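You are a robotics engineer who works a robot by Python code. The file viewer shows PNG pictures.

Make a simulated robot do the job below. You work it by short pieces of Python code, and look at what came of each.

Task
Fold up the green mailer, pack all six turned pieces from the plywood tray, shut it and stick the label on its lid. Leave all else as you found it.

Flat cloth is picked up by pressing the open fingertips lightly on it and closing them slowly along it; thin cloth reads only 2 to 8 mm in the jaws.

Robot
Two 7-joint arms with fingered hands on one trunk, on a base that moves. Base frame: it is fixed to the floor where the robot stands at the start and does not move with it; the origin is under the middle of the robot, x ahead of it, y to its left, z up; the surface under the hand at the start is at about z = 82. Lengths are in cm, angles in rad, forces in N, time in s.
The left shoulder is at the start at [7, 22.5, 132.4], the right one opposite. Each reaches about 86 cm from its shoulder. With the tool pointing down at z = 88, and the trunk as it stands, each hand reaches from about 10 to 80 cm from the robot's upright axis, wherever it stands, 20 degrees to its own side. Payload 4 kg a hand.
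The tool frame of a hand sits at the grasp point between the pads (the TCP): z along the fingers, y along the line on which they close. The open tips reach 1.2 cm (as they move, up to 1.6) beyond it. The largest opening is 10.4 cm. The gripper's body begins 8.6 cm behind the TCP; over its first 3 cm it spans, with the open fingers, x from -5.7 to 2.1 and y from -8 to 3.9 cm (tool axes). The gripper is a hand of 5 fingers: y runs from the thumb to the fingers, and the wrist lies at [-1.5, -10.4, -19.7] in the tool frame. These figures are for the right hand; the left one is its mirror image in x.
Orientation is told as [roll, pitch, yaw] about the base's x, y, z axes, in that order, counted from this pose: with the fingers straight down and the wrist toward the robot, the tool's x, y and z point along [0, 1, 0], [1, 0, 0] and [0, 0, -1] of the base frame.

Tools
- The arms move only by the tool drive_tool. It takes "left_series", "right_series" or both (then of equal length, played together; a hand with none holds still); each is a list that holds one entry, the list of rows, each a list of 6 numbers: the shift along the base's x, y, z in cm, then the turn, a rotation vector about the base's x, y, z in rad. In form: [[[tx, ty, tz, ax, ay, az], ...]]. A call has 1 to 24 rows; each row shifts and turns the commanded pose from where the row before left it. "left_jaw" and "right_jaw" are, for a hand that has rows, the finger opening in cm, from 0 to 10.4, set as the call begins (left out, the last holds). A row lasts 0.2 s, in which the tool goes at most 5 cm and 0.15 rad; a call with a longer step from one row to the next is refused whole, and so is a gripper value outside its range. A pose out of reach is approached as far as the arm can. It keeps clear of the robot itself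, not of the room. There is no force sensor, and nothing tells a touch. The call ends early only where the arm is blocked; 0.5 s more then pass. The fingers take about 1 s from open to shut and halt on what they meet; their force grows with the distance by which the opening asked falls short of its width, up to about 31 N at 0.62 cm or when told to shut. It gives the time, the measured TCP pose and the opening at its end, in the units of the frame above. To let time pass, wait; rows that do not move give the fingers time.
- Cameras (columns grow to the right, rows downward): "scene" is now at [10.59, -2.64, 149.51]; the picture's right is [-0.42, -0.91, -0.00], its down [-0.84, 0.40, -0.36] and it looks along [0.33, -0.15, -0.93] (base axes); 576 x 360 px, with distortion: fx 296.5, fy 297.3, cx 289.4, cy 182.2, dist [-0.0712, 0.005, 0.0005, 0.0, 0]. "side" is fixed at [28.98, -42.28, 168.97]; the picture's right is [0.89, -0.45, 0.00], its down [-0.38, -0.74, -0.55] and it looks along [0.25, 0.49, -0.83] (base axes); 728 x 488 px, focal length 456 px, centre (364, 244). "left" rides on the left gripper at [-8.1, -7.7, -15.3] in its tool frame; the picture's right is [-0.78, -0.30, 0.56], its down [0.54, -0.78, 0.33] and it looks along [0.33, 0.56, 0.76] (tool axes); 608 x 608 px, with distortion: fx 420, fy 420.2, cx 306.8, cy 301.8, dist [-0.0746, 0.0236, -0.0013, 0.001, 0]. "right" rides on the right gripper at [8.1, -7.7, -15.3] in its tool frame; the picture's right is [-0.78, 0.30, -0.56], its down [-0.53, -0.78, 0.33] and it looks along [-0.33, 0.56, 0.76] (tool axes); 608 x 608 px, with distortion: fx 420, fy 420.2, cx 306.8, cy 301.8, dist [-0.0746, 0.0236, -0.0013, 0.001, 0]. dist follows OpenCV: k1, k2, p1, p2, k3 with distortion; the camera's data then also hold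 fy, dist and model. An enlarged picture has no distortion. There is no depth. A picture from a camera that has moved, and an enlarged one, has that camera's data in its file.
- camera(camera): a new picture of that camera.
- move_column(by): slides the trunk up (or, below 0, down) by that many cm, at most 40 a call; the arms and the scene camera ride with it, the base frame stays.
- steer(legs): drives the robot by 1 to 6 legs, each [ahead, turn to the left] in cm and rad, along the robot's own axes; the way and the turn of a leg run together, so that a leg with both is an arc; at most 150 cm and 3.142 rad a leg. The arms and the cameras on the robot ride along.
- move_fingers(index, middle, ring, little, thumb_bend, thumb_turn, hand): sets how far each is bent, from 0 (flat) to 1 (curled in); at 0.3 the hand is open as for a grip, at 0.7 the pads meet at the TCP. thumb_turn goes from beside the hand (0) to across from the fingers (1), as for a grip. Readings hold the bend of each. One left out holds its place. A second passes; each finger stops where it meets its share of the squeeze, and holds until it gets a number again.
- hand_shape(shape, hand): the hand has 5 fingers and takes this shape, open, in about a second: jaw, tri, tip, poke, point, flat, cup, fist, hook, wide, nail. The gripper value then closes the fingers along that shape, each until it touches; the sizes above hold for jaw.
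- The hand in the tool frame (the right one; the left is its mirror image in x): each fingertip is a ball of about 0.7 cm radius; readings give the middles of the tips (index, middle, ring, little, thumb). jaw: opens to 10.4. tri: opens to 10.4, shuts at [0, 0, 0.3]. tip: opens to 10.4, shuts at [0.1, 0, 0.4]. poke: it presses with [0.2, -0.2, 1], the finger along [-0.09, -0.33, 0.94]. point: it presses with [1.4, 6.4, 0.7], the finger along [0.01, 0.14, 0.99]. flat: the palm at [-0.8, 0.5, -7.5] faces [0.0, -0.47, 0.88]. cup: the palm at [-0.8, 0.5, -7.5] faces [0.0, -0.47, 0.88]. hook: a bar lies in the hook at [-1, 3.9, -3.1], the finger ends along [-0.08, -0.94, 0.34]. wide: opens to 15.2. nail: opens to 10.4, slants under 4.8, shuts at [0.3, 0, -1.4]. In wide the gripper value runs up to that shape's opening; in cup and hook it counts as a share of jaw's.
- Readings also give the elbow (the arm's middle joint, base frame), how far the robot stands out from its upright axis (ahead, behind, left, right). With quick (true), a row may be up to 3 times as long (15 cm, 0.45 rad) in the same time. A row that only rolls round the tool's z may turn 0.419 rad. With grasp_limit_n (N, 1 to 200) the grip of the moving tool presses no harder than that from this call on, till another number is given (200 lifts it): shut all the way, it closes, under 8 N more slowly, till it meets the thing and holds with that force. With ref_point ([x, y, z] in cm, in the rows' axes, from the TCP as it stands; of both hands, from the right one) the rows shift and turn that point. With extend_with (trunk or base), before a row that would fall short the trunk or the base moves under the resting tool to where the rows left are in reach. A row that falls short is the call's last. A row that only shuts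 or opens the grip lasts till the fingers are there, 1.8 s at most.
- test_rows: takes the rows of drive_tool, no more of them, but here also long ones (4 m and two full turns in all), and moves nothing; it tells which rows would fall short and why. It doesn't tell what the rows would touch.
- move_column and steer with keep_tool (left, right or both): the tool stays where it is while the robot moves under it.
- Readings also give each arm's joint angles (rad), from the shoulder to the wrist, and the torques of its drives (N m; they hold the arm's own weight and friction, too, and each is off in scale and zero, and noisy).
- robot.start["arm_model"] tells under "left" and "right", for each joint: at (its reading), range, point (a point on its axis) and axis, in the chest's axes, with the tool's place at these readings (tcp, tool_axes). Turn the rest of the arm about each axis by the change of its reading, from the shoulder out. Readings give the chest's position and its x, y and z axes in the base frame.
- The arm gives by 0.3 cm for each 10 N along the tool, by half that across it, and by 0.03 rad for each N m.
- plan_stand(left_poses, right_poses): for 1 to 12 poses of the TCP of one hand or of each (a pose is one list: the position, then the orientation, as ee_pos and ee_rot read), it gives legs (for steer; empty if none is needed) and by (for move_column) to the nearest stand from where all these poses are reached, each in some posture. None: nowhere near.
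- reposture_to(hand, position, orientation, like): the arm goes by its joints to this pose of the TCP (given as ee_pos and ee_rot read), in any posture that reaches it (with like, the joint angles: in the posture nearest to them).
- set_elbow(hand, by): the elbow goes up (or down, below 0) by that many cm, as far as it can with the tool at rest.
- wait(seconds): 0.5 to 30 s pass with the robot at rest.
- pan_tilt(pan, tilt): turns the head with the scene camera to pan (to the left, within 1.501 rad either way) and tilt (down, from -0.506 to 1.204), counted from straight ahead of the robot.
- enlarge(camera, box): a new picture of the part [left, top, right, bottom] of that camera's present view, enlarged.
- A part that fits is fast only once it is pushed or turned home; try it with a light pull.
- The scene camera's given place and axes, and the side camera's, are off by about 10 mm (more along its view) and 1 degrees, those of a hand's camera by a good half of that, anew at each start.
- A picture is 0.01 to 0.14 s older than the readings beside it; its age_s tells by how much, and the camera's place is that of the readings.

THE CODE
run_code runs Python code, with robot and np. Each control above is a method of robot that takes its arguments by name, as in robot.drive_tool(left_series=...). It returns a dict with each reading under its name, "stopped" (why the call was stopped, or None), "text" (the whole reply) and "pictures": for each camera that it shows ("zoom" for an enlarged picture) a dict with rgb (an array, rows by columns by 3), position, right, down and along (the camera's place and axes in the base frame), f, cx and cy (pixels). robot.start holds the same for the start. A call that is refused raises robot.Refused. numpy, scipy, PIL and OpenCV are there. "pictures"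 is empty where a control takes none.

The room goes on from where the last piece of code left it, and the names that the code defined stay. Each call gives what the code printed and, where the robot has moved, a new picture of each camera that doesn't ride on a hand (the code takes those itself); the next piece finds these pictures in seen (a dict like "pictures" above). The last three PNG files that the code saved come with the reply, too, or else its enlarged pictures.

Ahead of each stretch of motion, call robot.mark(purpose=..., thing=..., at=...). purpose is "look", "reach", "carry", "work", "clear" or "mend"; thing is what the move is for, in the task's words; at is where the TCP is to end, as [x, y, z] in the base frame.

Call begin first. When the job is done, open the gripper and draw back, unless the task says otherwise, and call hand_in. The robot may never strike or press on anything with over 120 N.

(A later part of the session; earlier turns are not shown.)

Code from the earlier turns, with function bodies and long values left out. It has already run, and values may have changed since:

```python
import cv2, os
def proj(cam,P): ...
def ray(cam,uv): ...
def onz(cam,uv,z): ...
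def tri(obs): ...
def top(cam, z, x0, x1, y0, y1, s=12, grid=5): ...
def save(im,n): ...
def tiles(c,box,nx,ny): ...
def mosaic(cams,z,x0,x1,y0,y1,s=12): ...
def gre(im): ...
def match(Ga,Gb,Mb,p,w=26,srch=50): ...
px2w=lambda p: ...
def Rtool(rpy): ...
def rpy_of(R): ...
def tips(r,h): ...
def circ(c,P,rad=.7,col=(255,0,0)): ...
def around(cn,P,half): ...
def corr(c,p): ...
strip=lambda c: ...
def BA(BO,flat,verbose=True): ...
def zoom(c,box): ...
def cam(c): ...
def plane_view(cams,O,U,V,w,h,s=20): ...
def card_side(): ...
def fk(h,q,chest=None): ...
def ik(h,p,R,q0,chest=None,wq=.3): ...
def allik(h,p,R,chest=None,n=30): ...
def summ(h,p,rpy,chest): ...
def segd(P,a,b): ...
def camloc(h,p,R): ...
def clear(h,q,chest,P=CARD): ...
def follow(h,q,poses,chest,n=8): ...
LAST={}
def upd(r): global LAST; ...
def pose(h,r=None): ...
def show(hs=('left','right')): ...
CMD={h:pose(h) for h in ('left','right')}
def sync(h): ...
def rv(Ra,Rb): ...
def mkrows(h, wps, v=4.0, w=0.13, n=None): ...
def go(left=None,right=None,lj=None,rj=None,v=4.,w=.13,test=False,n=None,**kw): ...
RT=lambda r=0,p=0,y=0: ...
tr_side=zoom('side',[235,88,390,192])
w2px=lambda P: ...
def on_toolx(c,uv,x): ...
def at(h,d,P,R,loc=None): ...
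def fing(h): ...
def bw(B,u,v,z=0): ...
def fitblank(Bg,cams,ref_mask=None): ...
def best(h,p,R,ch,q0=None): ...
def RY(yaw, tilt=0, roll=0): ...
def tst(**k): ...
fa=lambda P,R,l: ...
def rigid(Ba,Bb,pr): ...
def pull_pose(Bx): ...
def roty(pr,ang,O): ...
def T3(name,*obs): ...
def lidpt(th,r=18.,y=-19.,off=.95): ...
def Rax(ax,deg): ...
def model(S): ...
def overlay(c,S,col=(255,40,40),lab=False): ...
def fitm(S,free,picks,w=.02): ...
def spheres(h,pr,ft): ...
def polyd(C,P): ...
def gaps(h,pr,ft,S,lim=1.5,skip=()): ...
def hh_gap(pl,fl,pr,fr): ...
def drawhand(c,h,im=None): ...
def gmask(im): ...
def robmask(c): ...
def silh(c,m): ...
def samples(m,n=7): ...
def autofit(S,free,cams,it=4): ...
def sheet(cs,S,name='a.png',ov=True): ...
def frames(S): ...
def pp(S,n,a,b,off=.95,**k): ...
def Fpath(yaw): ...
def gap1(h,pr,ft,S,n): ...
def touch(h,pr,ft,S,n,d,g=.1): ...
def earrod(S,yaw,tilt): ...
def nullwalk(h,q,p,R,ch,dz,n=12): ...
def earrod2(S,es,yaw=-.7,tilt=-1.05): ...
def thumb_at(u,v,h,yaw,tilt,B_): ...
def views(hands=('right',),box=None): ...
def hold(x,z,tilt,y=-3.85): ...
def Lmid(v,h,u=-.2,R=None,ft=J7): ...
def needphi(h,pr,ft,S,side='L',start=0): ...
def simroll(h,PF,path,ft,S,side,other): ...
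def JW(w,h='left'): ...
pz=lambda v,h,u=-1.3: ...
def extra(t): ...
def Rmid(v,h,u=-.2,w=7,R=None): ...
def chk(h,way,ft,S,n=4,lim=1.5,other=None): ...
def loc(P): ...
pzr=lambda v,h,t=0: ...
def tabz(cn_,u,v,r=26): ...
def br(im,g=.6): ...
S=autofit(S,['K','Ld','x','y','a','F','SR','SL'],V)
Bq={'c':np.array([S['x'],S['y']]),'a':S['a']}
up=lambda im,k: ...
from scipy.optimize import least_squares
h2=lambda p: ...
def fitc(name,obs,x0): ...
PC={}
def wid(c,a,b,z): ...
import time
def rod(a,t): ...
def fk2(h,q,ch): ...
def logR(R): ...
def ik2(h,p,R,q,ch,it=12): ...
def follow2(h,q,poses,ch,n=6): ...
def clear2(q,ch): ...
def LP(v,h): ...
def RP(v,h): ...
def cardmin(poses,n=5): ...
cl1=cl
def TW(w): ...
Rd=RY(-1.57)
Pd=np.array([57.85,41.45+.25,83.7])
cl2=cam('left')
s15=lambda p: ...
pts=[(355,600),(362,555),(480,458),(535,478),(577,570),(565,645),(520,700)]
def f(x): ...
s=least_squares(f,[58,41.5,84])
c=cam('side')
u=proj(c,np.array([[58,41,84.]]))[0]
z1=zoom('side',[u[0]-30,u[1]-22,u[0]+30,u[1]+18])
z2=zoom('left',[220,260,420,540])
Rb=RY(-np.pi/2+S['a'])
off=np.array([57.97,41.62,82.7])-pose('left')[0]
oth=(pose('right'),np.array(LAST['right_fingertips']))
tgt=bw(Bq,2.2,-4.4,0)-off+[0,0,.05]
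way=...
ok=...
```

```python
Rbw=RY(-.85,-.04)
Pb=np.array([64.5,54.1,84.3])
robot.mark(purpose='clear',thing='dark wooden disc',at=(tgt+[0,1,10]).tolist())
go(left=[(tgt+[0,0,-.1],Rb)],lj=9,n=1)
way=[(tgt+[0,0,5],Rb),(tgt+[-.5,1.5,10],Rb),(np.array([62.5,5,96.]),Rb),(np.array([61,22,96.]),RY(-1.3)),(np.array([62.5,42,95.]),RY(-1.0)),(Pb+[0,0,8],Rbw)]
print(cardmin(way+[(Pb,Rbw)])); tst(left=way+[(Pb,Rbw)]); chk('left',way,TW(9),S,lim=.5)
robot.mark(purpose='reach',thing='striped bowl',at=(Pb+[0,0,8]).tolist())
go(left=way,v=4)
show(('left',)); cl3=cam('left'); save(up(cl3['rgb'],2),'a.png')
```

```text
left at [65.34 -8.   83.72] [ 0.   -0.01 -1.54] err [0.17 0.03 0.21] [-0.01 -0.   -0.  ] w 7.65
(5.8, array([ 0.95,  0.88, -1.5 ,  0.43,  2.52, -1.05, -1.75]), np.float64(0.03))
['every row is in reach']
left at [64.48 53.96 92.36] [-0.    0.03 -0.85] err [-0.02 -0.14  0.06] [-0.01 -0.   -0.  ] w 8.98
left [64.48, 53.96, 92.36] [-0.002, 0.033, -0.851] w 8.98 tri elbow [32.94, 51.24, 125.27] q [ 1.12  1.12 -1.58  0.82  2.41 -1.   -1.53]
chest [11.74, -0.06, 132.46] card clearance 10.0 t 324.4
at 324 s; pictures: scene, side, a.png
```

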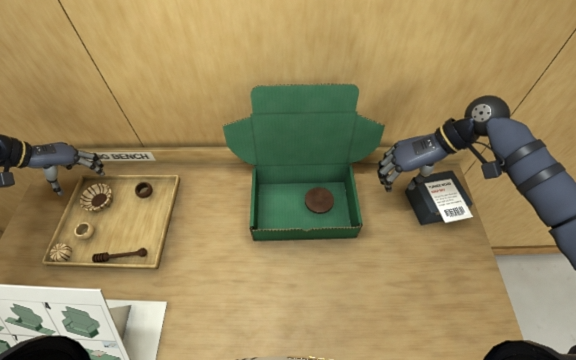

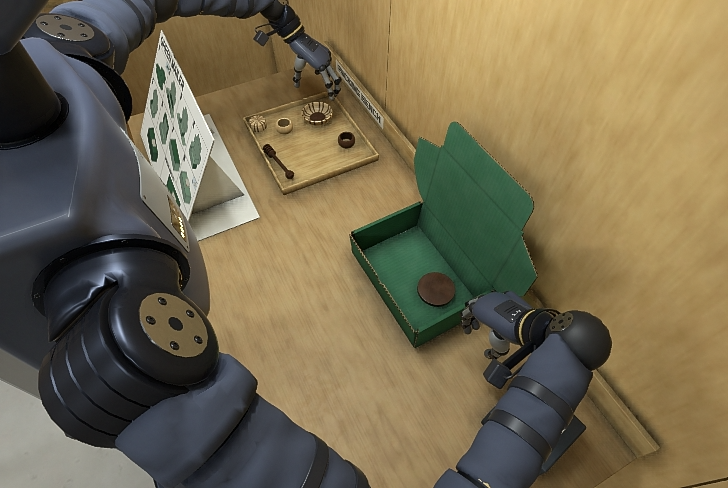

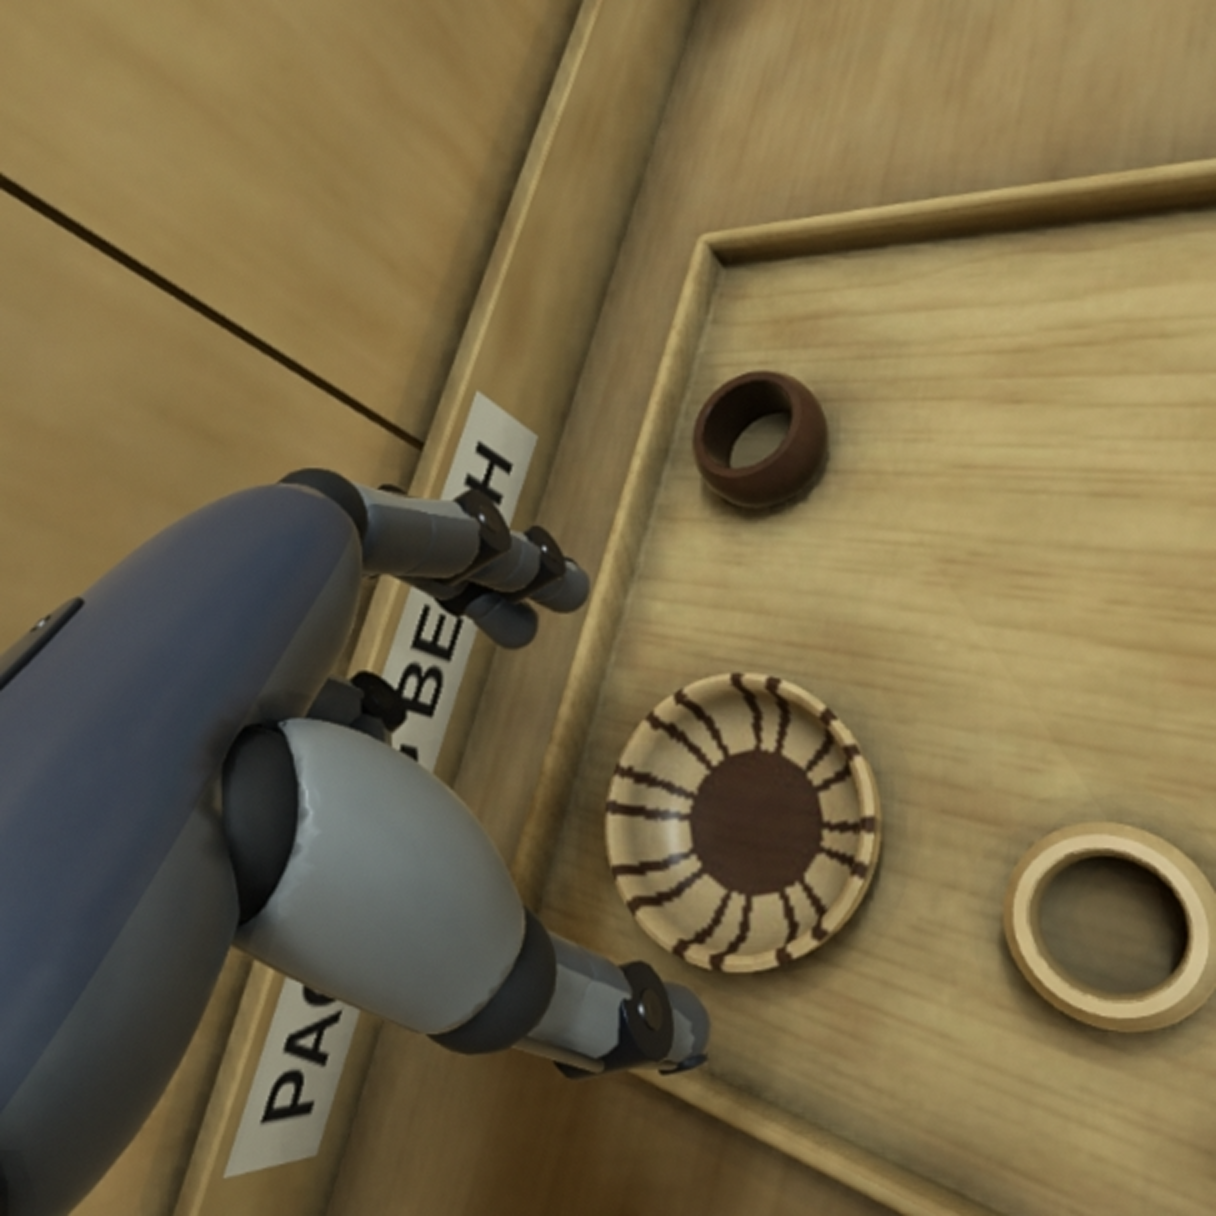

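```python
PC['bowl']=fitc('bowl',[(cl3,[(606,820),(745,673),(877,820),(745,971)]),(tr_side,[(625,225),(914,228),(772,129),(772,322)])],[64,54,85,4])
PC['dring']=fitc('dring hole',[(cl3,[(704,432),(762,379),(793,412),(736,470)]),(tr_side,[(986,453),(1106,453),(1047,416),(1047,497)])],[67,41,85,1.7])
PC['lring']=fitc('lring hole',[(cl3,[(1029,915),(1100,847),(1189,935),(1120,1000)]),(tr_side,[(399,326),(515,325),(457,288),(457,365)])],[54,53,85,1.7])
print(onz(cl3,h2((707,240)),84),onz(cl3,h2((720,262)),82.6))
c=cam('scene'); u=proj(c,np.array([bw(Bq,0,0,0)]))[0]; zs=zoom('scene',[u[0]-70,u[1]-44,u[0]+70,u[1]+44])
S=autofit(S,['K','Ld','x','y','a','F'],views(())); Bq={'c':np.array([S['x'],S['y']]),'a':S['a']}
im=overlay(zs,S); th=np.linspace(0,6.3,40); 
def drawc(im,c,P,r,col=(255,255,0)): cv2.polylines(im,[(proj(c,np.c_[P[0]+r*np.cos(th),P[1]+r*np.sin(th),np.full(40,P[2])])*16).astype(np.int32)],True,col,1,cv2.LINE_AA,4)
drawc(im,zs,bw(Bq,2.2,-4.4,1.1),4); save(up(im,2),'a.png')
```

```text
bowl [64.59 54.15 84.71  4.32] 0.13
dring hole [67.51 41.45 84.78  1.68] 0.08
lring hole [54.66 54.1  84.69  1.67] 0.1
[72.08 32.78 84.  ] [72.18 32.79 82.6 ]
{'K': 86.3, 'Ld': -2.4, 'x': 62.47, 'y': -3.46, 'a': 0.036, 'F': 84.2} n 358 med 0.06
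at 324 s; pictures: a.png
```

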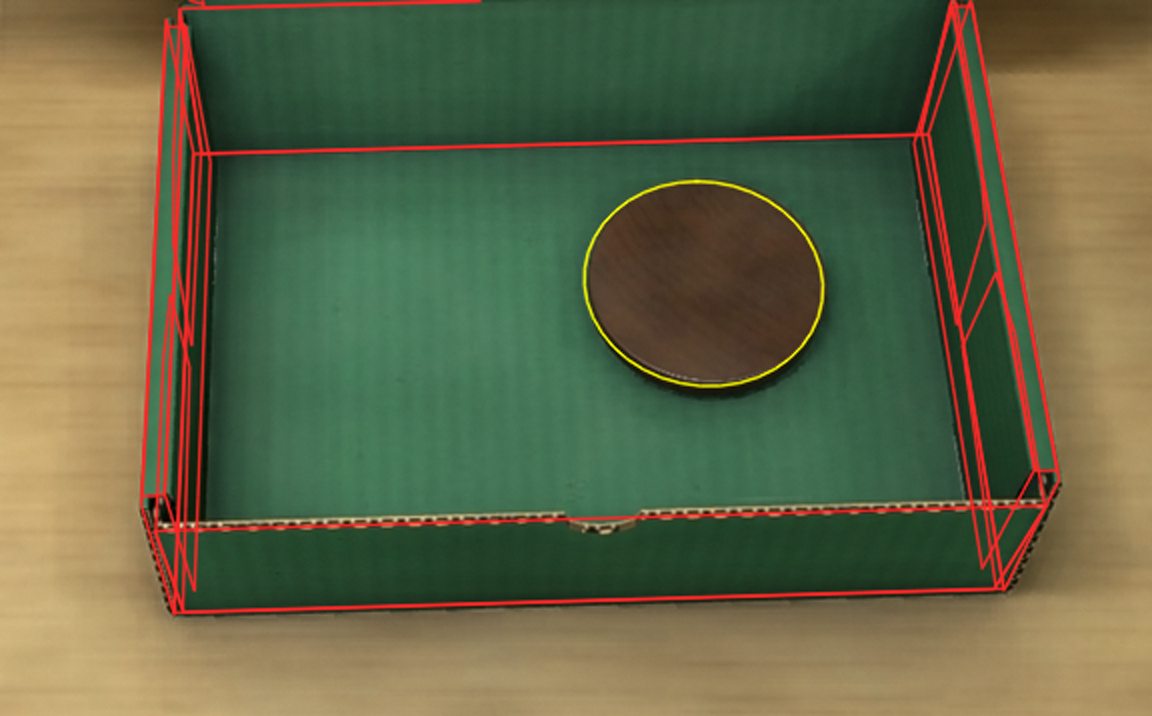

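```python
Pb=np.array([64.58,54.25,84.35])
robot.mark(purpose='reach',thing='striped bowl',at=Pb.tolist())
go(left=[(Pb+[0,0,2],Rbw),(Pb,Rbw)],lj=10.4,v=2.2)
go(left=[(Pb,Rbw)],lj=0,n=1,grasp_limit_n=10)
print(LAST['left_width'],LAST['left_fingertips'],tips(LAST,'left').round(2))
Pg=pose('left')[0]; a_=cam('left')
if LAST['left_width']>7:
    robot.mark(purpose='carry',thing='striped bowl',at=bw(Bq,2.2,-4.4,3).tolist())
    go(left=[(Pb+[0,0,3.5],Rbw)],v=1.3)
    print(LAST['left_width'])
save(np.hstack([a_['rgb'],cam('left')['rgb']]),'a.png')
```

```text
left at [64.69 54.3  84.39] [ 0.    0.03 -0.85] err [0.11 0.05 0.04] [-0.01 -0.   -0.  ] w 10.26
left at [64.67 54.3  84.4 ] [ 0.    0.04 -0.85] err [0.09 0.05 0.05] [-0. -0. -0.] w 8.85
8.85 [[-0.9, 5.6, 0.49], [0.93, 4.45, 0.38], [2.53, -0.74, -5.63], [3.53, -0.83, -6.14], [0.1, -5.53, 0.28]] [[67.67 49.51 83.71]
 [68.29 51.58 83.86]
 [66.22 56.37 90.05]
 [66.92 57.09 90.57]
 [61.1  58.53 84.31]]
left at [64.63 54.32 87.83] [ 0.    0.04 -0.85] err [ 0.05  0.07 -0.02] [-0. -0. -0.] w 8.45
8.45
at 328 s; pictures: scene, side, a.png
```

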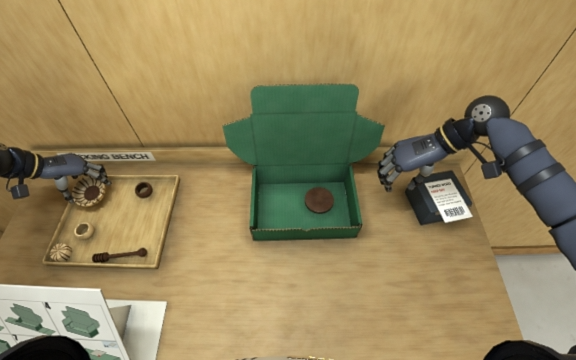

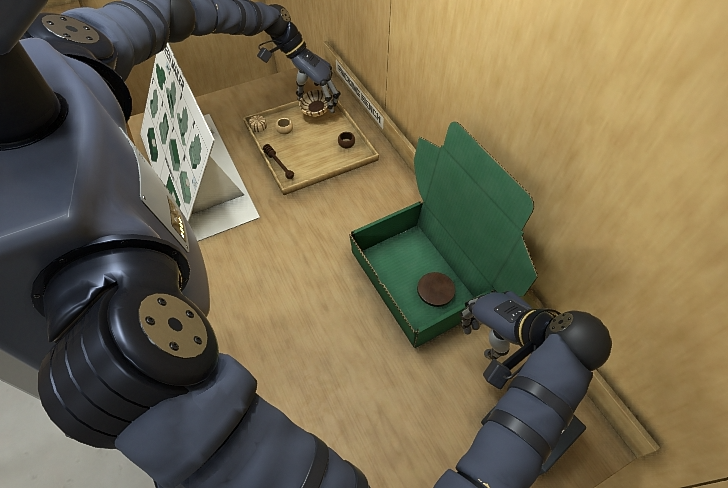

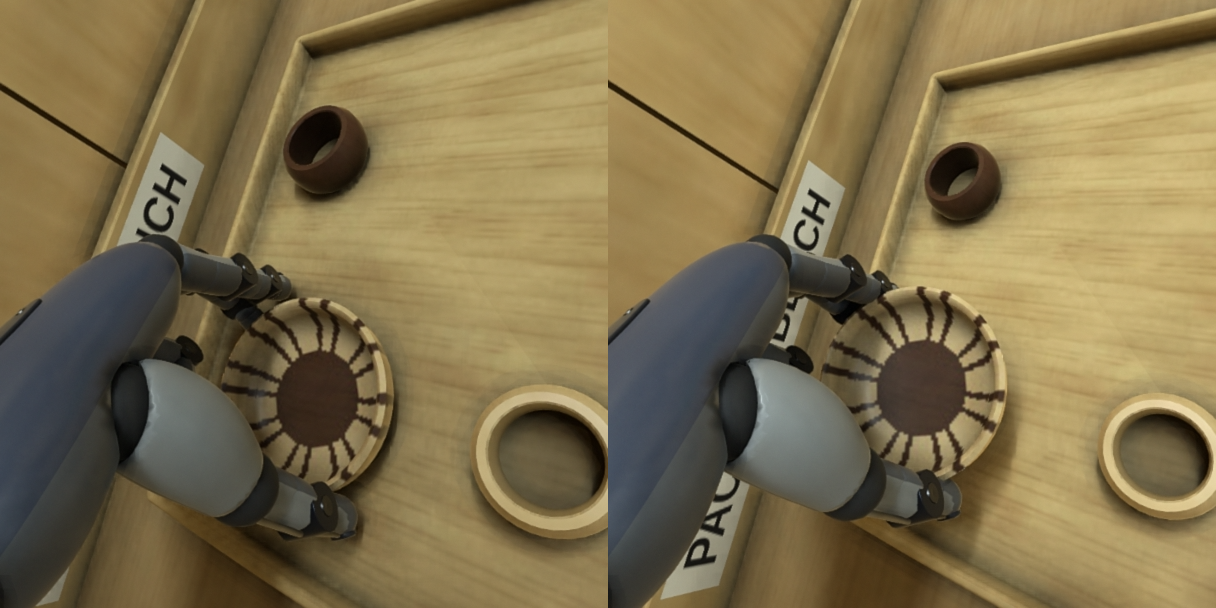

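```python
print(LAST['left_fingertips'],tips(LAST,'left').round(2))
cl4=cam('left'); c=cam('side'); u=proj(c,np.array([[64.6,54.2,87.5]]))[0]; z1=zoom('side',[u[0]-30,u[1]-24,u[0]+30,u[1]+20])
c=cam('scene'); u=proj(c,np.array([[64.6,54.2,87.5]]))[0]; z2=zoom('scene',[u[0]-40,u[1]-25,u[0]+40,u[1]+25])
z3=zoom('left',[190,260,430,530])
save(np.hstack([z1['rgb'],cv2.resize(z2['rgb'],(785,488))]),'a.png'); save(z3['rgb'],'b.png')
```

```text
[[-0.79, 4.92, 0.48], [0.9, 3.89, 0.43], [2.47, -0.7, -6.34], [3.67, -0.83, -6.82], [0.02, -4.81, 0.41]] [[67.26 50.11 87.18]
 [67.86 52.   87.27]
 [66.16 56.3  94.2 ]
 [66.99 57.17 94.68]
 [61.47 57.96 87.59]]
at 328 s; pictures: a.png, b.png
```

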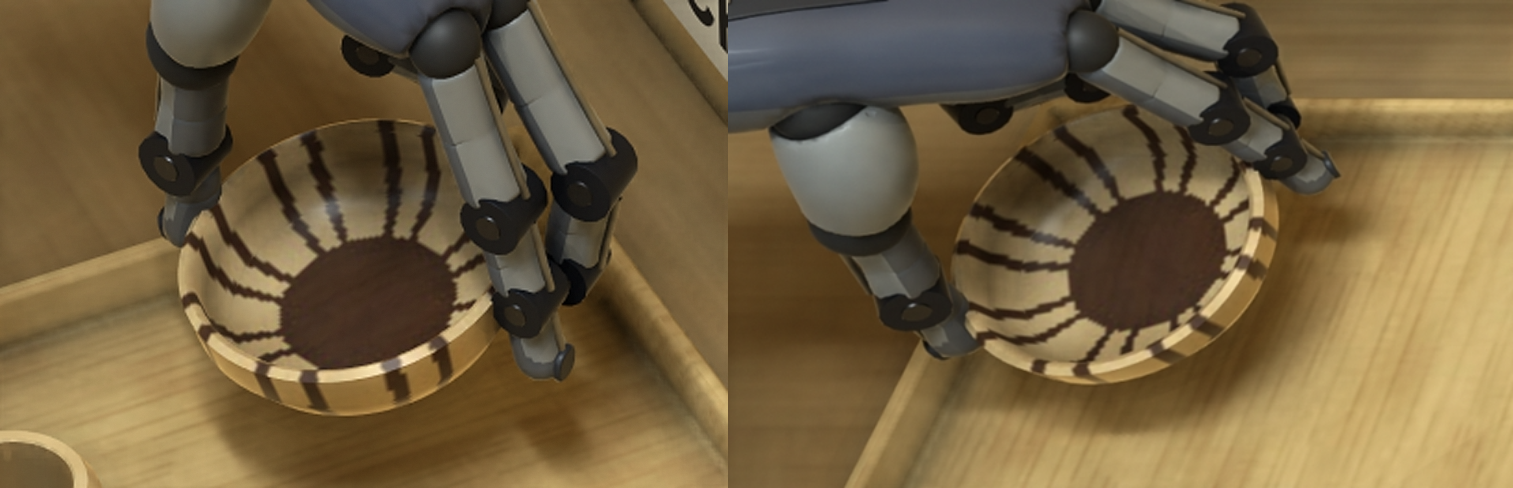

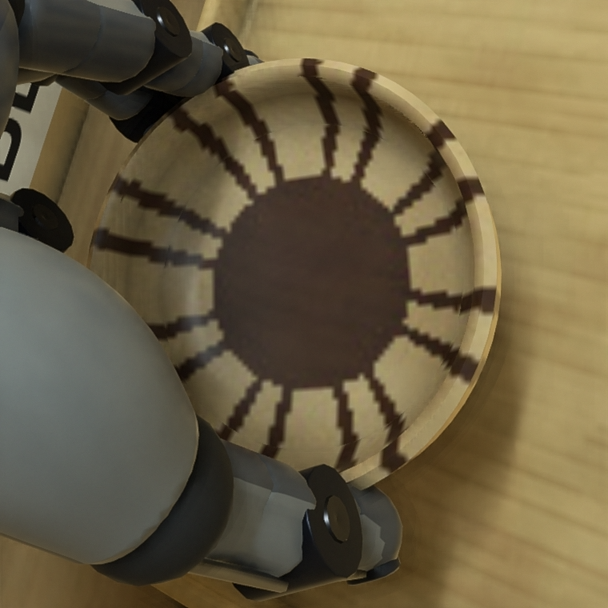

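```python
obs=[(z3,[(90,260),(130,160),(310,58),(420,105),(495,290),(436,423)]),(z1,[(179,275),(230,180),(370,118),(215,343),(310,381),(440,345)])]
def f(x):
    n=np.array([x[3],x[4],1]); n/=np.linalg.norm(n); o=[]
    for c,pts in obs:
        for p in pts:
            A=onz(c,p,80); B=c['position']; t=((x[:3]-B)@n)/((A-B)@n); o.append(np.linalg.norm(B+(A-B)*t-x[:3])-4.32)
    return o
s=least_squares(f,[64.5,54,88.5,0,0]); print(s.x.round(3),np.round(s.fun,2))
nb=np.array([s.x[3],s.x[4],1]); nb/=np.linalg.norm(nb); p_,R_=pose('left')
nb_t=R_.T@nb; cb_t=R_.T@(s.x[:3]-p_); print(nb_t,cb_t,np.degrees(np.arccos(nb[2])))
# hand orientation that levels the bowl
w=np.cross(Rb@nb_t,[0,0,1]); Rl=rod(w/np.linalg.norm(w),np.arcsin(np.linalg.norm(w)))@Rb
Rh=rod(w/np.linalg.norm(w),np.arcsin(np.linalg.norm(w))*.6)@Rb
for R in (Rb,Rh,Rl):
    tg=bw(Bq,2.2,-4.3,1.1+2.25)-R@cb_t; print(tg.round(2),gaps('left',(tg,R),TW(9.6),S,lim=1.2),(tg+TW(9.6)[[0,1,4]]@R.T)[:,2].round(2))
```

```text
[64.22 54.08 88.44 -0.17 -0.03] [-0.04 -0.08  0.03 -0.02  0.05 -0.09  0.02 -0.07  0.08 -0.06  0.06 -0.07]
[-0.14 -0.13 -0.98] [-0.47 -0.11 -0.61] 9.880722108067015
[65.3  -7.77 84.99] {'Ld': ('palm', 0.6), 'iR': ('f1', 1.0)} [84.7  84.62 84.73]
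[65.24 -7.72 84.95] {'floor': ('tip1', 1.1), 'K': ('f3', 0.7), 'Ld': ('wrist', -0.1), 'T': ('wrist', 0.3), 'eKR': ('f1', 1.1), 'iR': ('f1', 0.9)} [84.32 84.08 85.11]
[65.2  -7.69 84.92] {'floor': ('tip1', 0.7), 'K': ('f3', 0.3), 'Ld': ('wrist', -1.2), 'T': ('wrist', -0.8), 'eKR': ('f1', 1.0), 'iR': ('f1', 0.8), 'table': ('tip1', 1.1)} [84.07 83.72 85.37]
at 328 s; pictures: none, as the robot has not moved
```

```python
tgt=bw(Bq,2.2,-4.35,1.1+2.25)-Rb@cb_t+[-.35,.3,.15]
way=[(np.array([63.8,48,93.]),RY(-.95,-.02)),(np.array([62,30,96.5]),RY(-1.25)),(np.array([62,12,96.5]),RY(-1.45)),(np.array([63.8,-2,96]),Rb),(tgt+[-.2,1,9.5],Rb),(tgt+[0,0,6],Rb)]
print(cardmin(way+[(tgt,Rb)]))
robot.mark(purpose='carry',thing='striped bowl',at=tgt.tolist())
ok=go(left=way,v=3.5,lj=0)
print(LAST['left_fingertips']); a_=cam('left')
if ok and LAST['left_width']>7:
    ok=go(left=[(tgt,Rb)],v=1.3)
    print(tips(LAST,'left').round(2))
save(np.hstack([a_['rgb'],cam('left')['rgb']]),'a.png')
```

```text
(7.9, array([ 1.1 ,  0.14, -1.69,  0.99,  1.81, -0.69, -0.92]), np.float64(0.02))
left at [65.13 -7.48 91.  ] [ 0.   -0.01 -1.53] err [ 0.18  0.04 -0.14] [-0.01 -0.   -0.  ] w 8.44
[[-0.81, 5.07, 0.5], [0.9, 3.89, 0.43], [2.51, -0.6, -6.46], [3.65, -0.51, -7.02], [0.02, -4.81, 0.41]]
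left at [65.18 -7.49 85.34] [ 0.01 -0.01 -1.53] err [0.23 0.03 0.2 ] [-0.01 -0.01  0.  ] w 8.36
[[ 64.57 -12.59  84.87]
 [ 66.15 -11.35  84.86]
 [ 67.63  -6.75  91.81]
 [ 68.77  -6.79  92.37]
 [ 65.09  -2.62  84.91]]
at 334 s; pictures: scene, side, a.png
```

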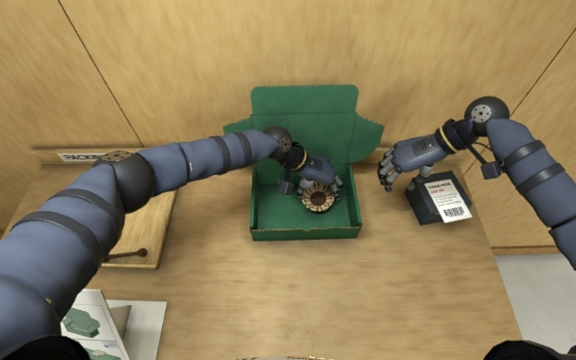

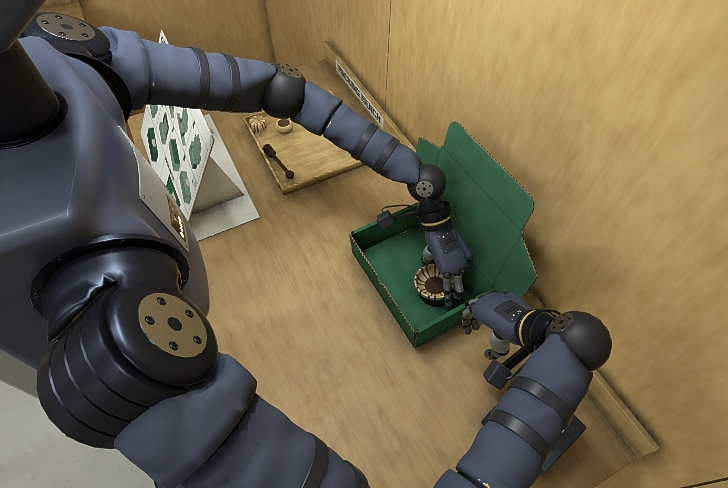

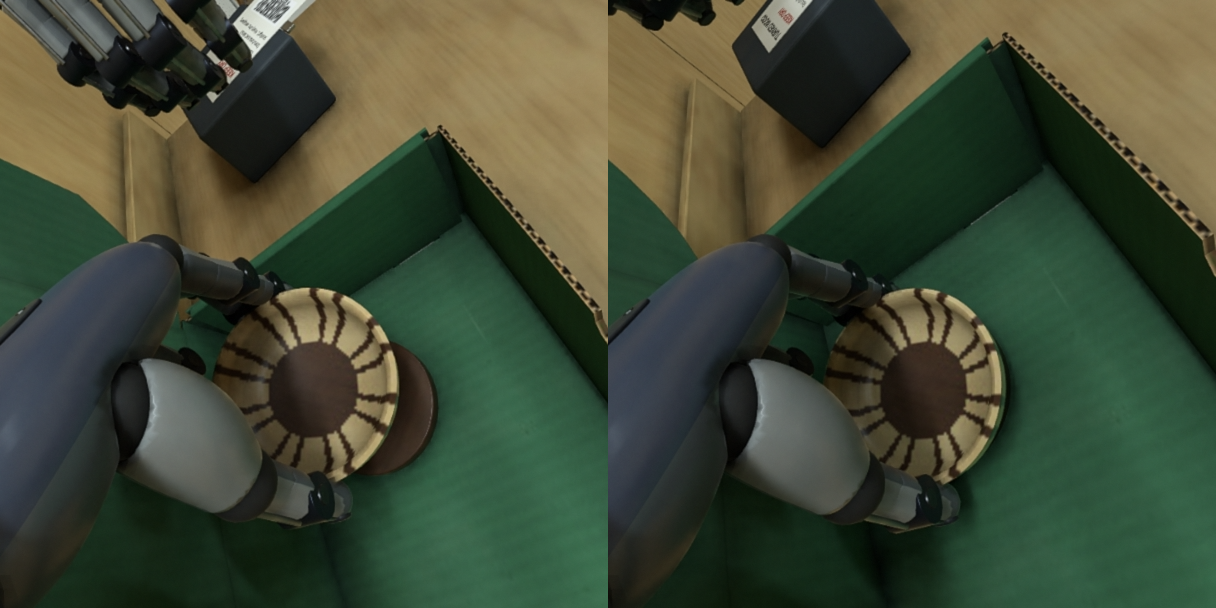

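```python
def release(w,dz=-.05):
    p,R=CMD['left']; go(left=[(p+[0,0,dz],R)],lj=w,n=2)
def grip(N=10,rows=3):
    p,R=CMD['left']; go(left=[(p,R)],lj=0,n=rows,grasp_limit_n=N); print('grip',LAST['left_width'],np.array(LAST['left_fingertips'])[[0,1,4]].tolist())
robot.mark(purpose='clear',thing='striped bowl',at=(tgt+[0,1,10]).tolist())
release(10)
Rr1=RY(-1.3,-.03); P1=np.array([67.45,41.5,84.0])
go(left=[(tgt+[0,0,5],Rb),(tgt+[-.5,1.5,9.5],Rb)],v=3.5)
way=[(np.array([62.5,5,96.]),Rb),(np.array([63,22,95.5]),RY(-1.4)),(np.array([66,36,92.5]),Rr1),(P1+[0,0,5],Rr1)]
print(cardmin(way+[(P1,Rr1)])); chk('left',way,TW(7),S,lim=1)
robot.mark(purpose='reach',thing='dark ring',at=P1.tolist())
go(left=way,v=4,lj=7)
cl5=cam('left'); im=cl5['rgb'].copy(); drawc(im,cl5,PC['dring'][:3],1.68); save(up(im,1.5),'a.png')
```

```text
left at [65.1  -7.5  85.05] [ 0.01 -0.01 -1.53] err [ 0.15  0.02 -0.04] [-0.01 -0.01  0.  ] w 9.72
left at [64.63 -6.06 94.63] [ 0.01 -0.01 -1.53] err [ 0.18 -0.04 -0.01] [-0.01 -0.01  0.  ] w 9.72
(6.3, array([ 0.99,  0.76, -1.43,  0.57,  2.26, -1.14, -1.83]), np.float64(0.0))
left at [67.51 41.42 89.  ] [ 0.01  0.03 -1.3 ] err [ 0.06 -0.08  0.  ] [-0.   -0.01 -0.  ] w 6.96
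at 340 s; pictures: scene, side, a.png
```

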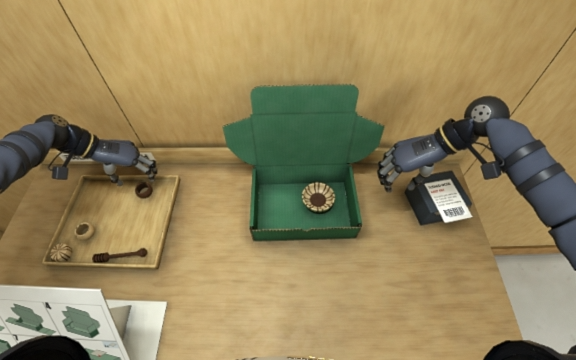

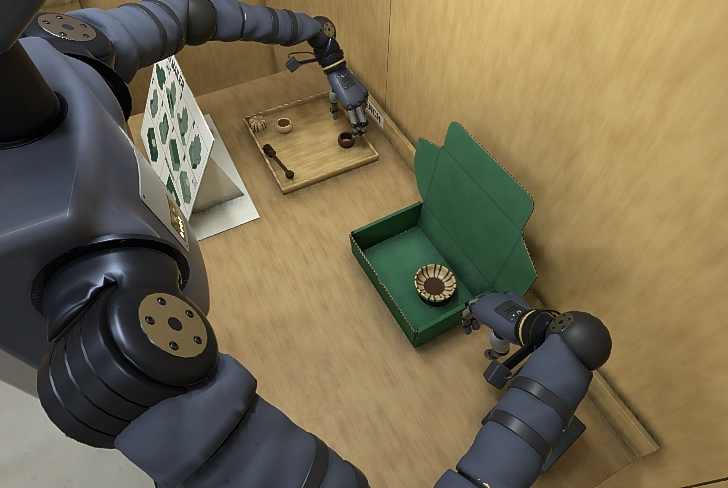

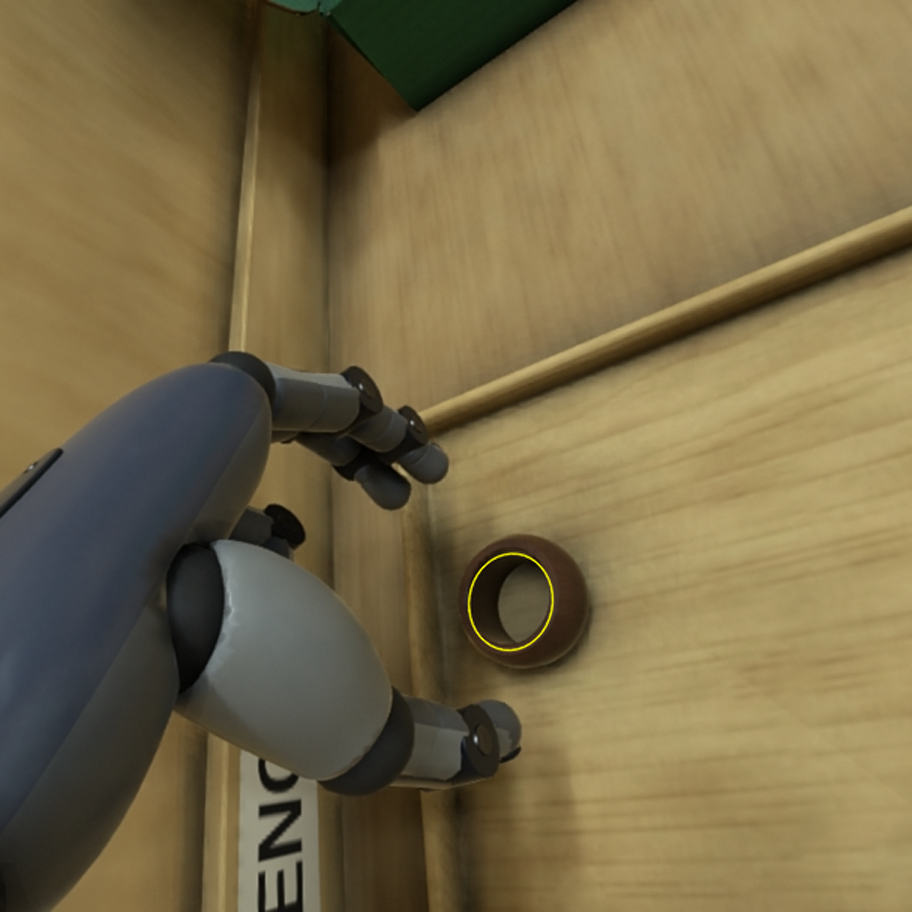

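```python
from scipy.optimize import differential_evolution
TRI=np.array(LAST['left_fingertips'])
def HS(w):
    C,r,_=spheres('left',(np.zeros(3),np.eye(3)),TW(w)); return C,r
HS5,HS2=HS(5.7),HS(2.0)
def Rz(a): return np.array([[np.cos(a),-np.sin(a),0],[np.sin(a),np.cos(a),0],[0,0,1]])
def boxgap(C,r):
    hz=np.maximum(C[:,2]-7.9,0)
    gF=np.hypot(np.maximum(C[:,0]+8.55+.08*np.minimum(C[:,2],7.8),0),hz)-r
    gS=np.hypot(np.maximum(12.25-np.abs(C[:,1]),0),hz)-r
    gK=8.55+.065*C[:,2]+.04*hz-C[:,0]-r
    return min(gF.min(),gS.min(),gK.min())
def cylgap(C,r,o):
    return (np.hypot(np.maximum(np.hypot(C[:,0]-o[0],C[:,1]-o[1])-o[2],0),np.maximum(C[:,2]-o[3],0))-r).min()
DS=np.array([[4.4,1.15],[3,.5],[2,.5],[1,.5],[0,.5],[-1,.5],[-2,.5],[-3,.5],[-4.9,1.3],[-5.8,1.3],[-6.7,1.3]])
RT_={t:RY(0,t) for t in (0,-.03,-.12,-.2)}
def score(x,order,ret=False):
    objs=[(2.2,-4.3,4.35,3.3)]; dip=None; out=[]
    for k,n_ in enumerate(order):
        u,v,yaw=x[3*k:3*k+3]; R=Rz(yaw)@RT_[{'dring':-.03,'lring':-.12,'pot':-.2,'dip':0}[n_]]
        H,r=HS2 if n_=='dip' else HS5; C=H@R.T+[u,v,2.0 if n_=='pot' else 1.5]
        g=[boxgap(C,r)]+[cylgap(C,r,o) for o in objs]
        if dip is not None: g.append((np.linalg.norm(C[:,None]-dip[None],axis=2)-r[:,None]-DS[None,:,1]).min())
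        if n_=='dip':
            dip=np.array([u,v,1.2])+DS[:,:1]*R[:,0]; rr=DS[:,1]
            g+=[cylgap(dip,rr,o) for o in objs]+[(dip[:,0]-rr+7.6).min(),(8.5-dip[:,0]-rr).min(),(11.5-np.abs(dip[:,1])-rr).min()]
        else:
            g+=[np.hypot(u-o[0],v-o[1])-o[2]-2.42 for o in objs]+[u-2.42+7.6,11.5-abs(v)-2.42]
            if dip is not None: g.append(cylgap(dip,DS[:,1],(u,v,2.42,3)))
            objs.append((u,v,2.42,3.0 if n_=='pot' else 2.3))
        out.append(min(g))
    return out if ret else -(min(out)+.05*np.mean(np.minimum(out,1.2)))
t0=time.time()
for order in (['dring','lring','pot','dip'],['dring','lring','dip','pot'],['dring','dip','lring','pot']):
    bd=[]
    for n_ in order: bd+=[(-5.5,5),(-8,8),(-3.0,-1.0) if n_=='dip' else (-2.3,-.7)]
    r_=differential_evolution(score,bd,args=(order,),maxiter=110,popsize=12,seed=1,tol=1e-4,polish=False,mutation=(.4,.9),recombination=.85)
    print(order,r_.x.reshape(4,3).round(2).tolist(),np.round(score(r_.x,order,True),2),round(time.time()-t0))
```

```text
['dring', 'lring', 'pot', 'dip'] [[-1.93, 5.06, -2.07], [-4.81, -5.55, -1.98], [-3.73, 1.06, -1.52], [-0.1, 5.25, -1.46]] [ 1.36  0.3  -0.68 -0.7 ] 15
['dring', 'lring', 'dip', 'pot'] [[-4.88, -5.72, -1.99], [-3.08, 7.0, -0.77], [2.74, 5.17, -1.03], [1.84, 7.64, -1.02]] [ 0.3   1.21  0.84 -0.29] 31
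['dring', 'dip', 'lring', 'pot'] [[-2.59, 1.4, -1.89], [-0.27, 7.5, -1.03], [2.7, 3.69, -0.71], [-4.85, -5.27, -1.9]] [0.3  0.3  0.3  0.33] 52
at 340 s; pictures: none, as the robot has not moved
```

```python
t0=time.time(); RES=[]
for order,seed in ((['dring','dip','lring','pot'],2),(['dring','lring','dip','pot'],3),(['dring','dip','pot','lring'],4)):
    bd=[]
    for n_ in order: bd+=[(-5.5,6),(-8,8.5),(-3.1,-.7) if n_=='dip' else (-2.3,-.5)]
    r_=differential_evolution(score,bd,args=(order,),maxiter=200,popsize=10,seed=seed,tol=1e-4,polish=False,mutation=(.4,.9),recombination=.9)
    RES.append((order,r_.x)); print(order,r_.x.reshape(4,3).round(2).tolist(),np.round(score(r_.x,order,True),2),round(time.time()-t0))
```

```text
['dring', 'dip', 'lring', 'pot'] [[2.38, 6.42, -0.86], [-1.74, -2.54, -0.86], [-3.75, -2.28, -1.39], [-3.94, 6.41, -1.0]] [ 1.27 -0.85 -0.5   1.21] 9
['dring', 'lring', 'dip', 'pot'] [[3.97, 7.37, -0.95], [-4.55, 1.26, -1.96], [0.22, 4.86, -1.81], [-4.84, -5.36, -1.95]] [0.01 0.63 0.01 0.34] 32
['dring', 'dip', 'pot', 'lring'] [[-4.95, -2.58, -1.25], [2.81, 6.14, -0.84], [-3.62, 6.5, -2.12], [3.5, 3.12, -0.84]] [ 0.23  1.26  0.85 -0.16] 49
at 340 s; pictures: none, as the robot has not moved
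```

```python
from scipy.optimize import minimize
order=['dring','dip','lring','pot']; x0=np.array([[-2.59,1.4,-1.89],[-0.27,7.5,-1.03],[2.7,3.69,-0.71],[-4.85,-5.27,-1.9]]).ravel()
def sc3(x): 
    o=score(np.r_[x,x0[9:]],order,True); return -(min(o[0],o[1],o[2],o[3]+.5)+.1*np.mean(np.minimum(o,1.5)))
bd=[(x0[i]-d,x0[i]+d) for i,d in enumerate([3,2.5,.6,2.5,2,.6,2.5,2,.4])]
r_=differential_evolution(sc3,bd,maxiter=120,popsize=10,seed=0,polish=False,x0=x0[:9],mutation=(.4,.9),recombination=.9)
LAY=np.r_[r_.x,x0[9:]].reshape(4,3); print(LAY.round(2).tolist(),np.round(score(LAY.ravel(),order,True),2))
im=np.full((520,720,3),255,np.uint8); pt=lambda u,v:(int(360-v*25),int(260-u*25))
cv2.rectangle(im,pt(8.55,12.3),pt(-8.55,-12.3),(0,120,0),2); cv2.circle(im,pt(2.2,-4.3),int(4.32*25),(120,60,0),2)
for n_,(u,v,yaw) in zip(order,LAY):
    if n_=='dip':
        ax=(Rz(yaw)@RT_[0])[:,0]
        for d,r in DS: cv2.circle(im,pt(u+d*ax[0],v+d*ax[1]),int(r*25),(90,30,0),2)
    else: cv2.circle(im,pt(u,v),60,(0,0,200),2); cv2.putText(im,n_,pt(u,v+1),0,.6,(0,0,0))
save(im,'a.png')
```

```text
[[-3.09, 1.01, -1.8], [-0.17, 7.42, -1.04], [1.89, 3.19, -0.47], [-4.85, -5.27, -1.9]] [ 0.34  0.34  0.52 -0.16]
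at 340 s; pictures: a.png
```

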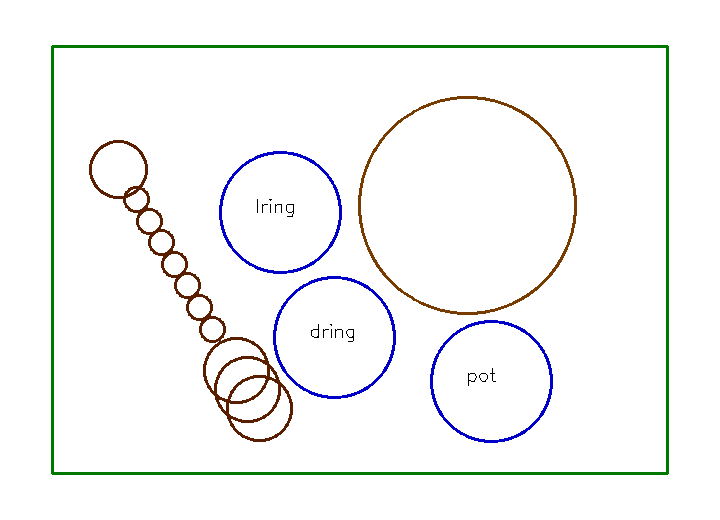

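```python
LAY=dict(zip(order,x0.reshape(4,3)))
robot.mark(purpose='reach',thing='dark ring',at=P1.tolist())
go(left=[(P1,Rr1)],v=1.8)
grip(10)
Pg=pose('left')[0]; a_=cam('left')
u,v,yaw=LAY['dring']; Rp=RY(yaw+S['a'],-.03); tgt=bw(Bq,u,v,Pg[2]-82.55+.05)
if LAST['left_width']>3.5:
    way=[(P1+[0,0,3],Rr1),(np.array([65.5,37,92.]),RY(-1.35,-.03)),(np.array([62,24,95.5]),RY(-1.5,-.03)),(np.array([60,8,95.5]),RY(-1.7,-.03)),(tgt+[0,1,10],Rp),(tgt+[0,0,6],Rp)]
    print(cardmin(way+[(tgt,Rp)])); chk('left',way+[(tgt,Rp)],TW(5.7),S,lim=.6)
    robot.mark(purpose='carry',thing='dark ring',at=tgt.tolist())
    go(left=way,v=3.6)
    print(LAST['left_width'],LAST['left_fingertips'])
save(np.hstack([a_['rgb'],cam('left')['rgb']]),'a.png')
```

```text
left at [67.64 41.65 84.11] [ 0.    0.02 -1.3 ] err [0.19 0.15 0.11] [-0.01 -0.    0.  ] w 6.96
left at [67.61 41.7  84.15] [ 0.    0.02 -1.3 ] err [0.16 0.2  0.15] [-0.01 -0.    0.  ] w 3.77
grip 3.77 [[-0.8, 2.6, 0.44], [0.9, 2.3, 0.36], [-0.01, -3.01, 0.32]]
(6.4, array([ 1.05,  0.28, -1.65,  1.16,  1.8 , -0.86, -1.2 ]), np.float64(0.02))
[59.8 -2.2 83.9] {'floor': ('tip0', 0.4)} 
left at [59.87 -2.05 89.97] [-0.    0.03 -1.85] err [0.04 0.1  0.07] [-0.  0. -0.] w 3.62
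3.62 [[-0.8, 2.6, 0.44], [0.9, 2.3, 0.36], [2.48, -0.53, -6.43], [3.73, -0.61, -7.02], [-0.18, -3.03, 0.33]]
at 346 s; pictures: scene, side, a.png
```

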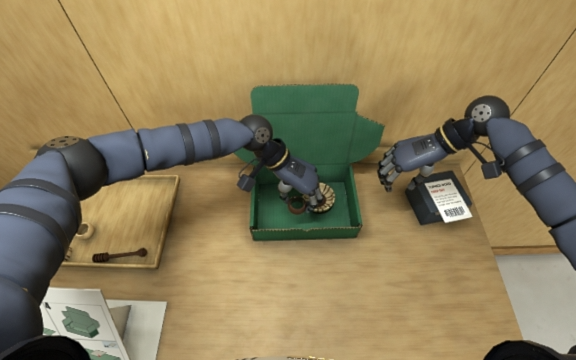

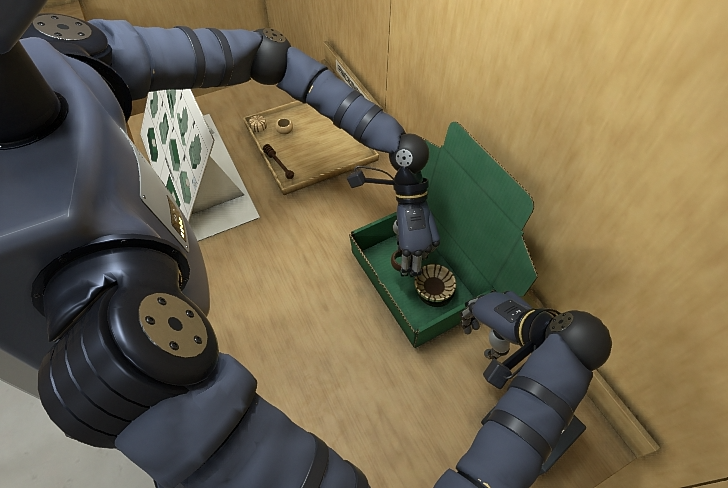

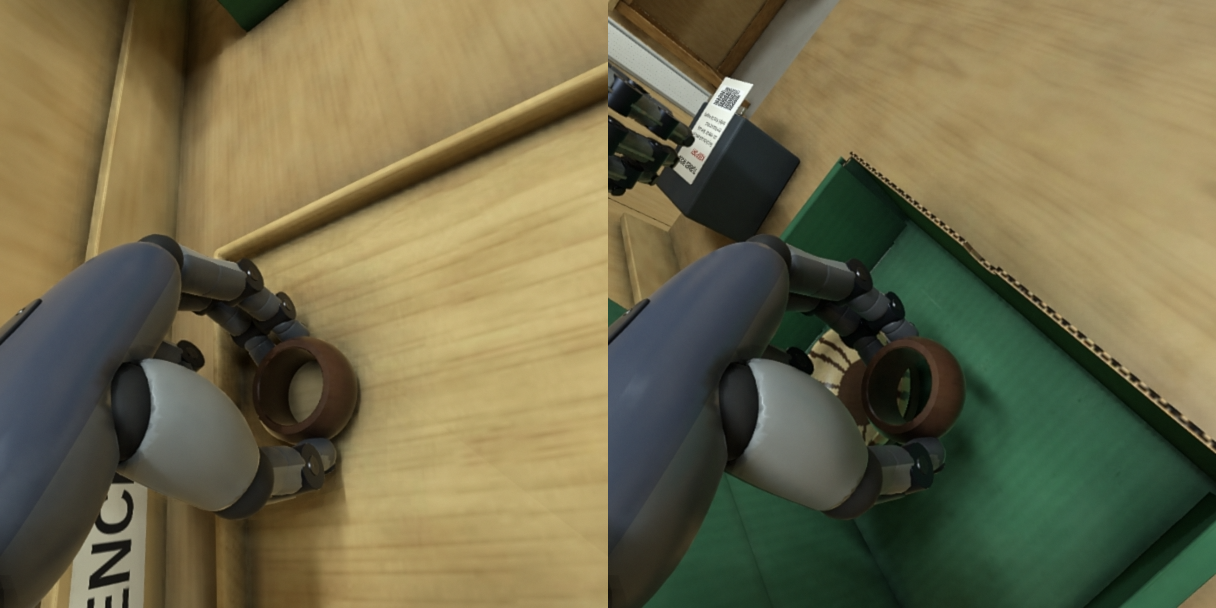

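```python
go(left=[(tgt,Rp)],v=1.6)
robot.mark(purpose='clear',thing='dark ring',at=(tgt+[0,1,10]).tolist())
release(5.4)
go(left=[(tgt+[0,0,5],Rp),(tgt+[-.5,1.5,10],Rp)],v=3.5)
Rdp=RY(-2.97,-.02); Pdp=np.array([48.6,41.0,84.0])
way=[(np.array([56,10,95.5]),RY(-2.1)),(np.array([52,26,94.5]),RY(-2.6)),(np.array([49.2,38,91.5]),Rdp),(Pdp+[0,0,5],Rdp)]
cm=cardmin(way+[(Pdp,Rdp)]); print(cm); chk('left',way,TW(3),S,lim=1.5)
tst(left=way+[(Pdp,Rdp)])
```

```text
left at [59.89 -2.18 83.87] [-0.    0.03 -1.85] err [ 0.06 -0.03 -0.03] [-0.  0. -0.] w 3.56
left at [59.94 -2.14 83.82] [ 0.    0.03 -1.85] err [ 0.11  0.01 -0.03] [-0. -0.  0.] w 5.54
left at [59.3  -0.54 94.04] [ 0.    0.03 -1.85] err [-0.03  0.11  0.14] [-0. -0.  0.] w 5.54
(7.3, array([ 1.07,  1.01, -1.76,  1.34,  1.75, -1.47, -2.68]), np.float64(0.01))
['every row is in reach']
at 350 s; pictures: scene, side
```

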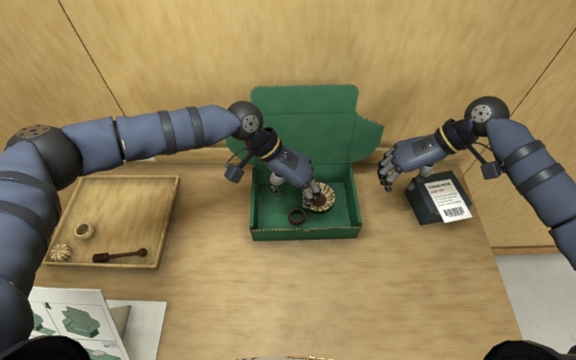

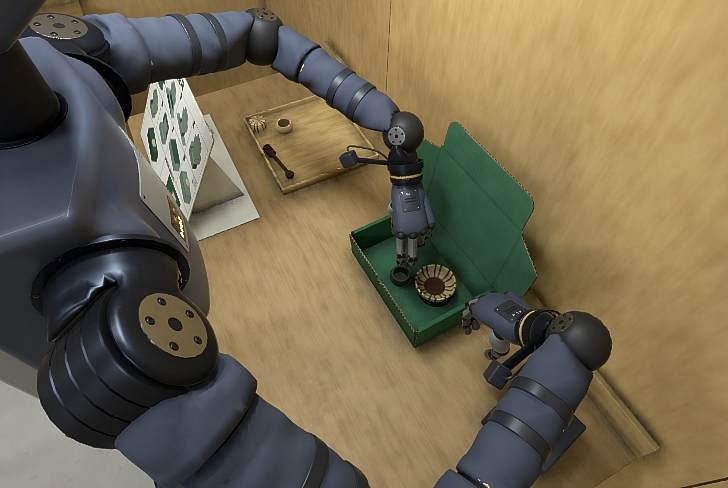

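```python
robot.mark(purpose='reach',thing='honey dipper',at=(Pdp+[0,0,5]).tolist())
go(left=way,v=4,w=.14,lj=2.2)
show(('left',)); print(LAST['left_fingertips']); cl6=cam('left'); save(up(cl6['rgb'],2),'a.png')
```

```text
left at [48.6  41.04 89.04] [ 0.    0.02 -2.97] err [0.   0.04 0.04] [-0.  0. -0.] w 2.12
left [48.6, 41.04, 89.04] [0.003, 0.018, -2.971] w 2.12 tri elbow [34.0, 50.56, 125.18] q [ 1.14  1.09 -1.71  1.48  1.75 -1.57 -2.63]
chest [11.74, -0.11, 132.47] card clearance 9.1 t 353.3
[[-0.84, 1.73, 0.43], [0.91, 1.87, 0.37], [2.52, -0.69, -5.5], [3.59, -0.8, -6.17], [-0.03, -1.96, 0.34]]
at 353 s; pictures: scene, side, a.png
```

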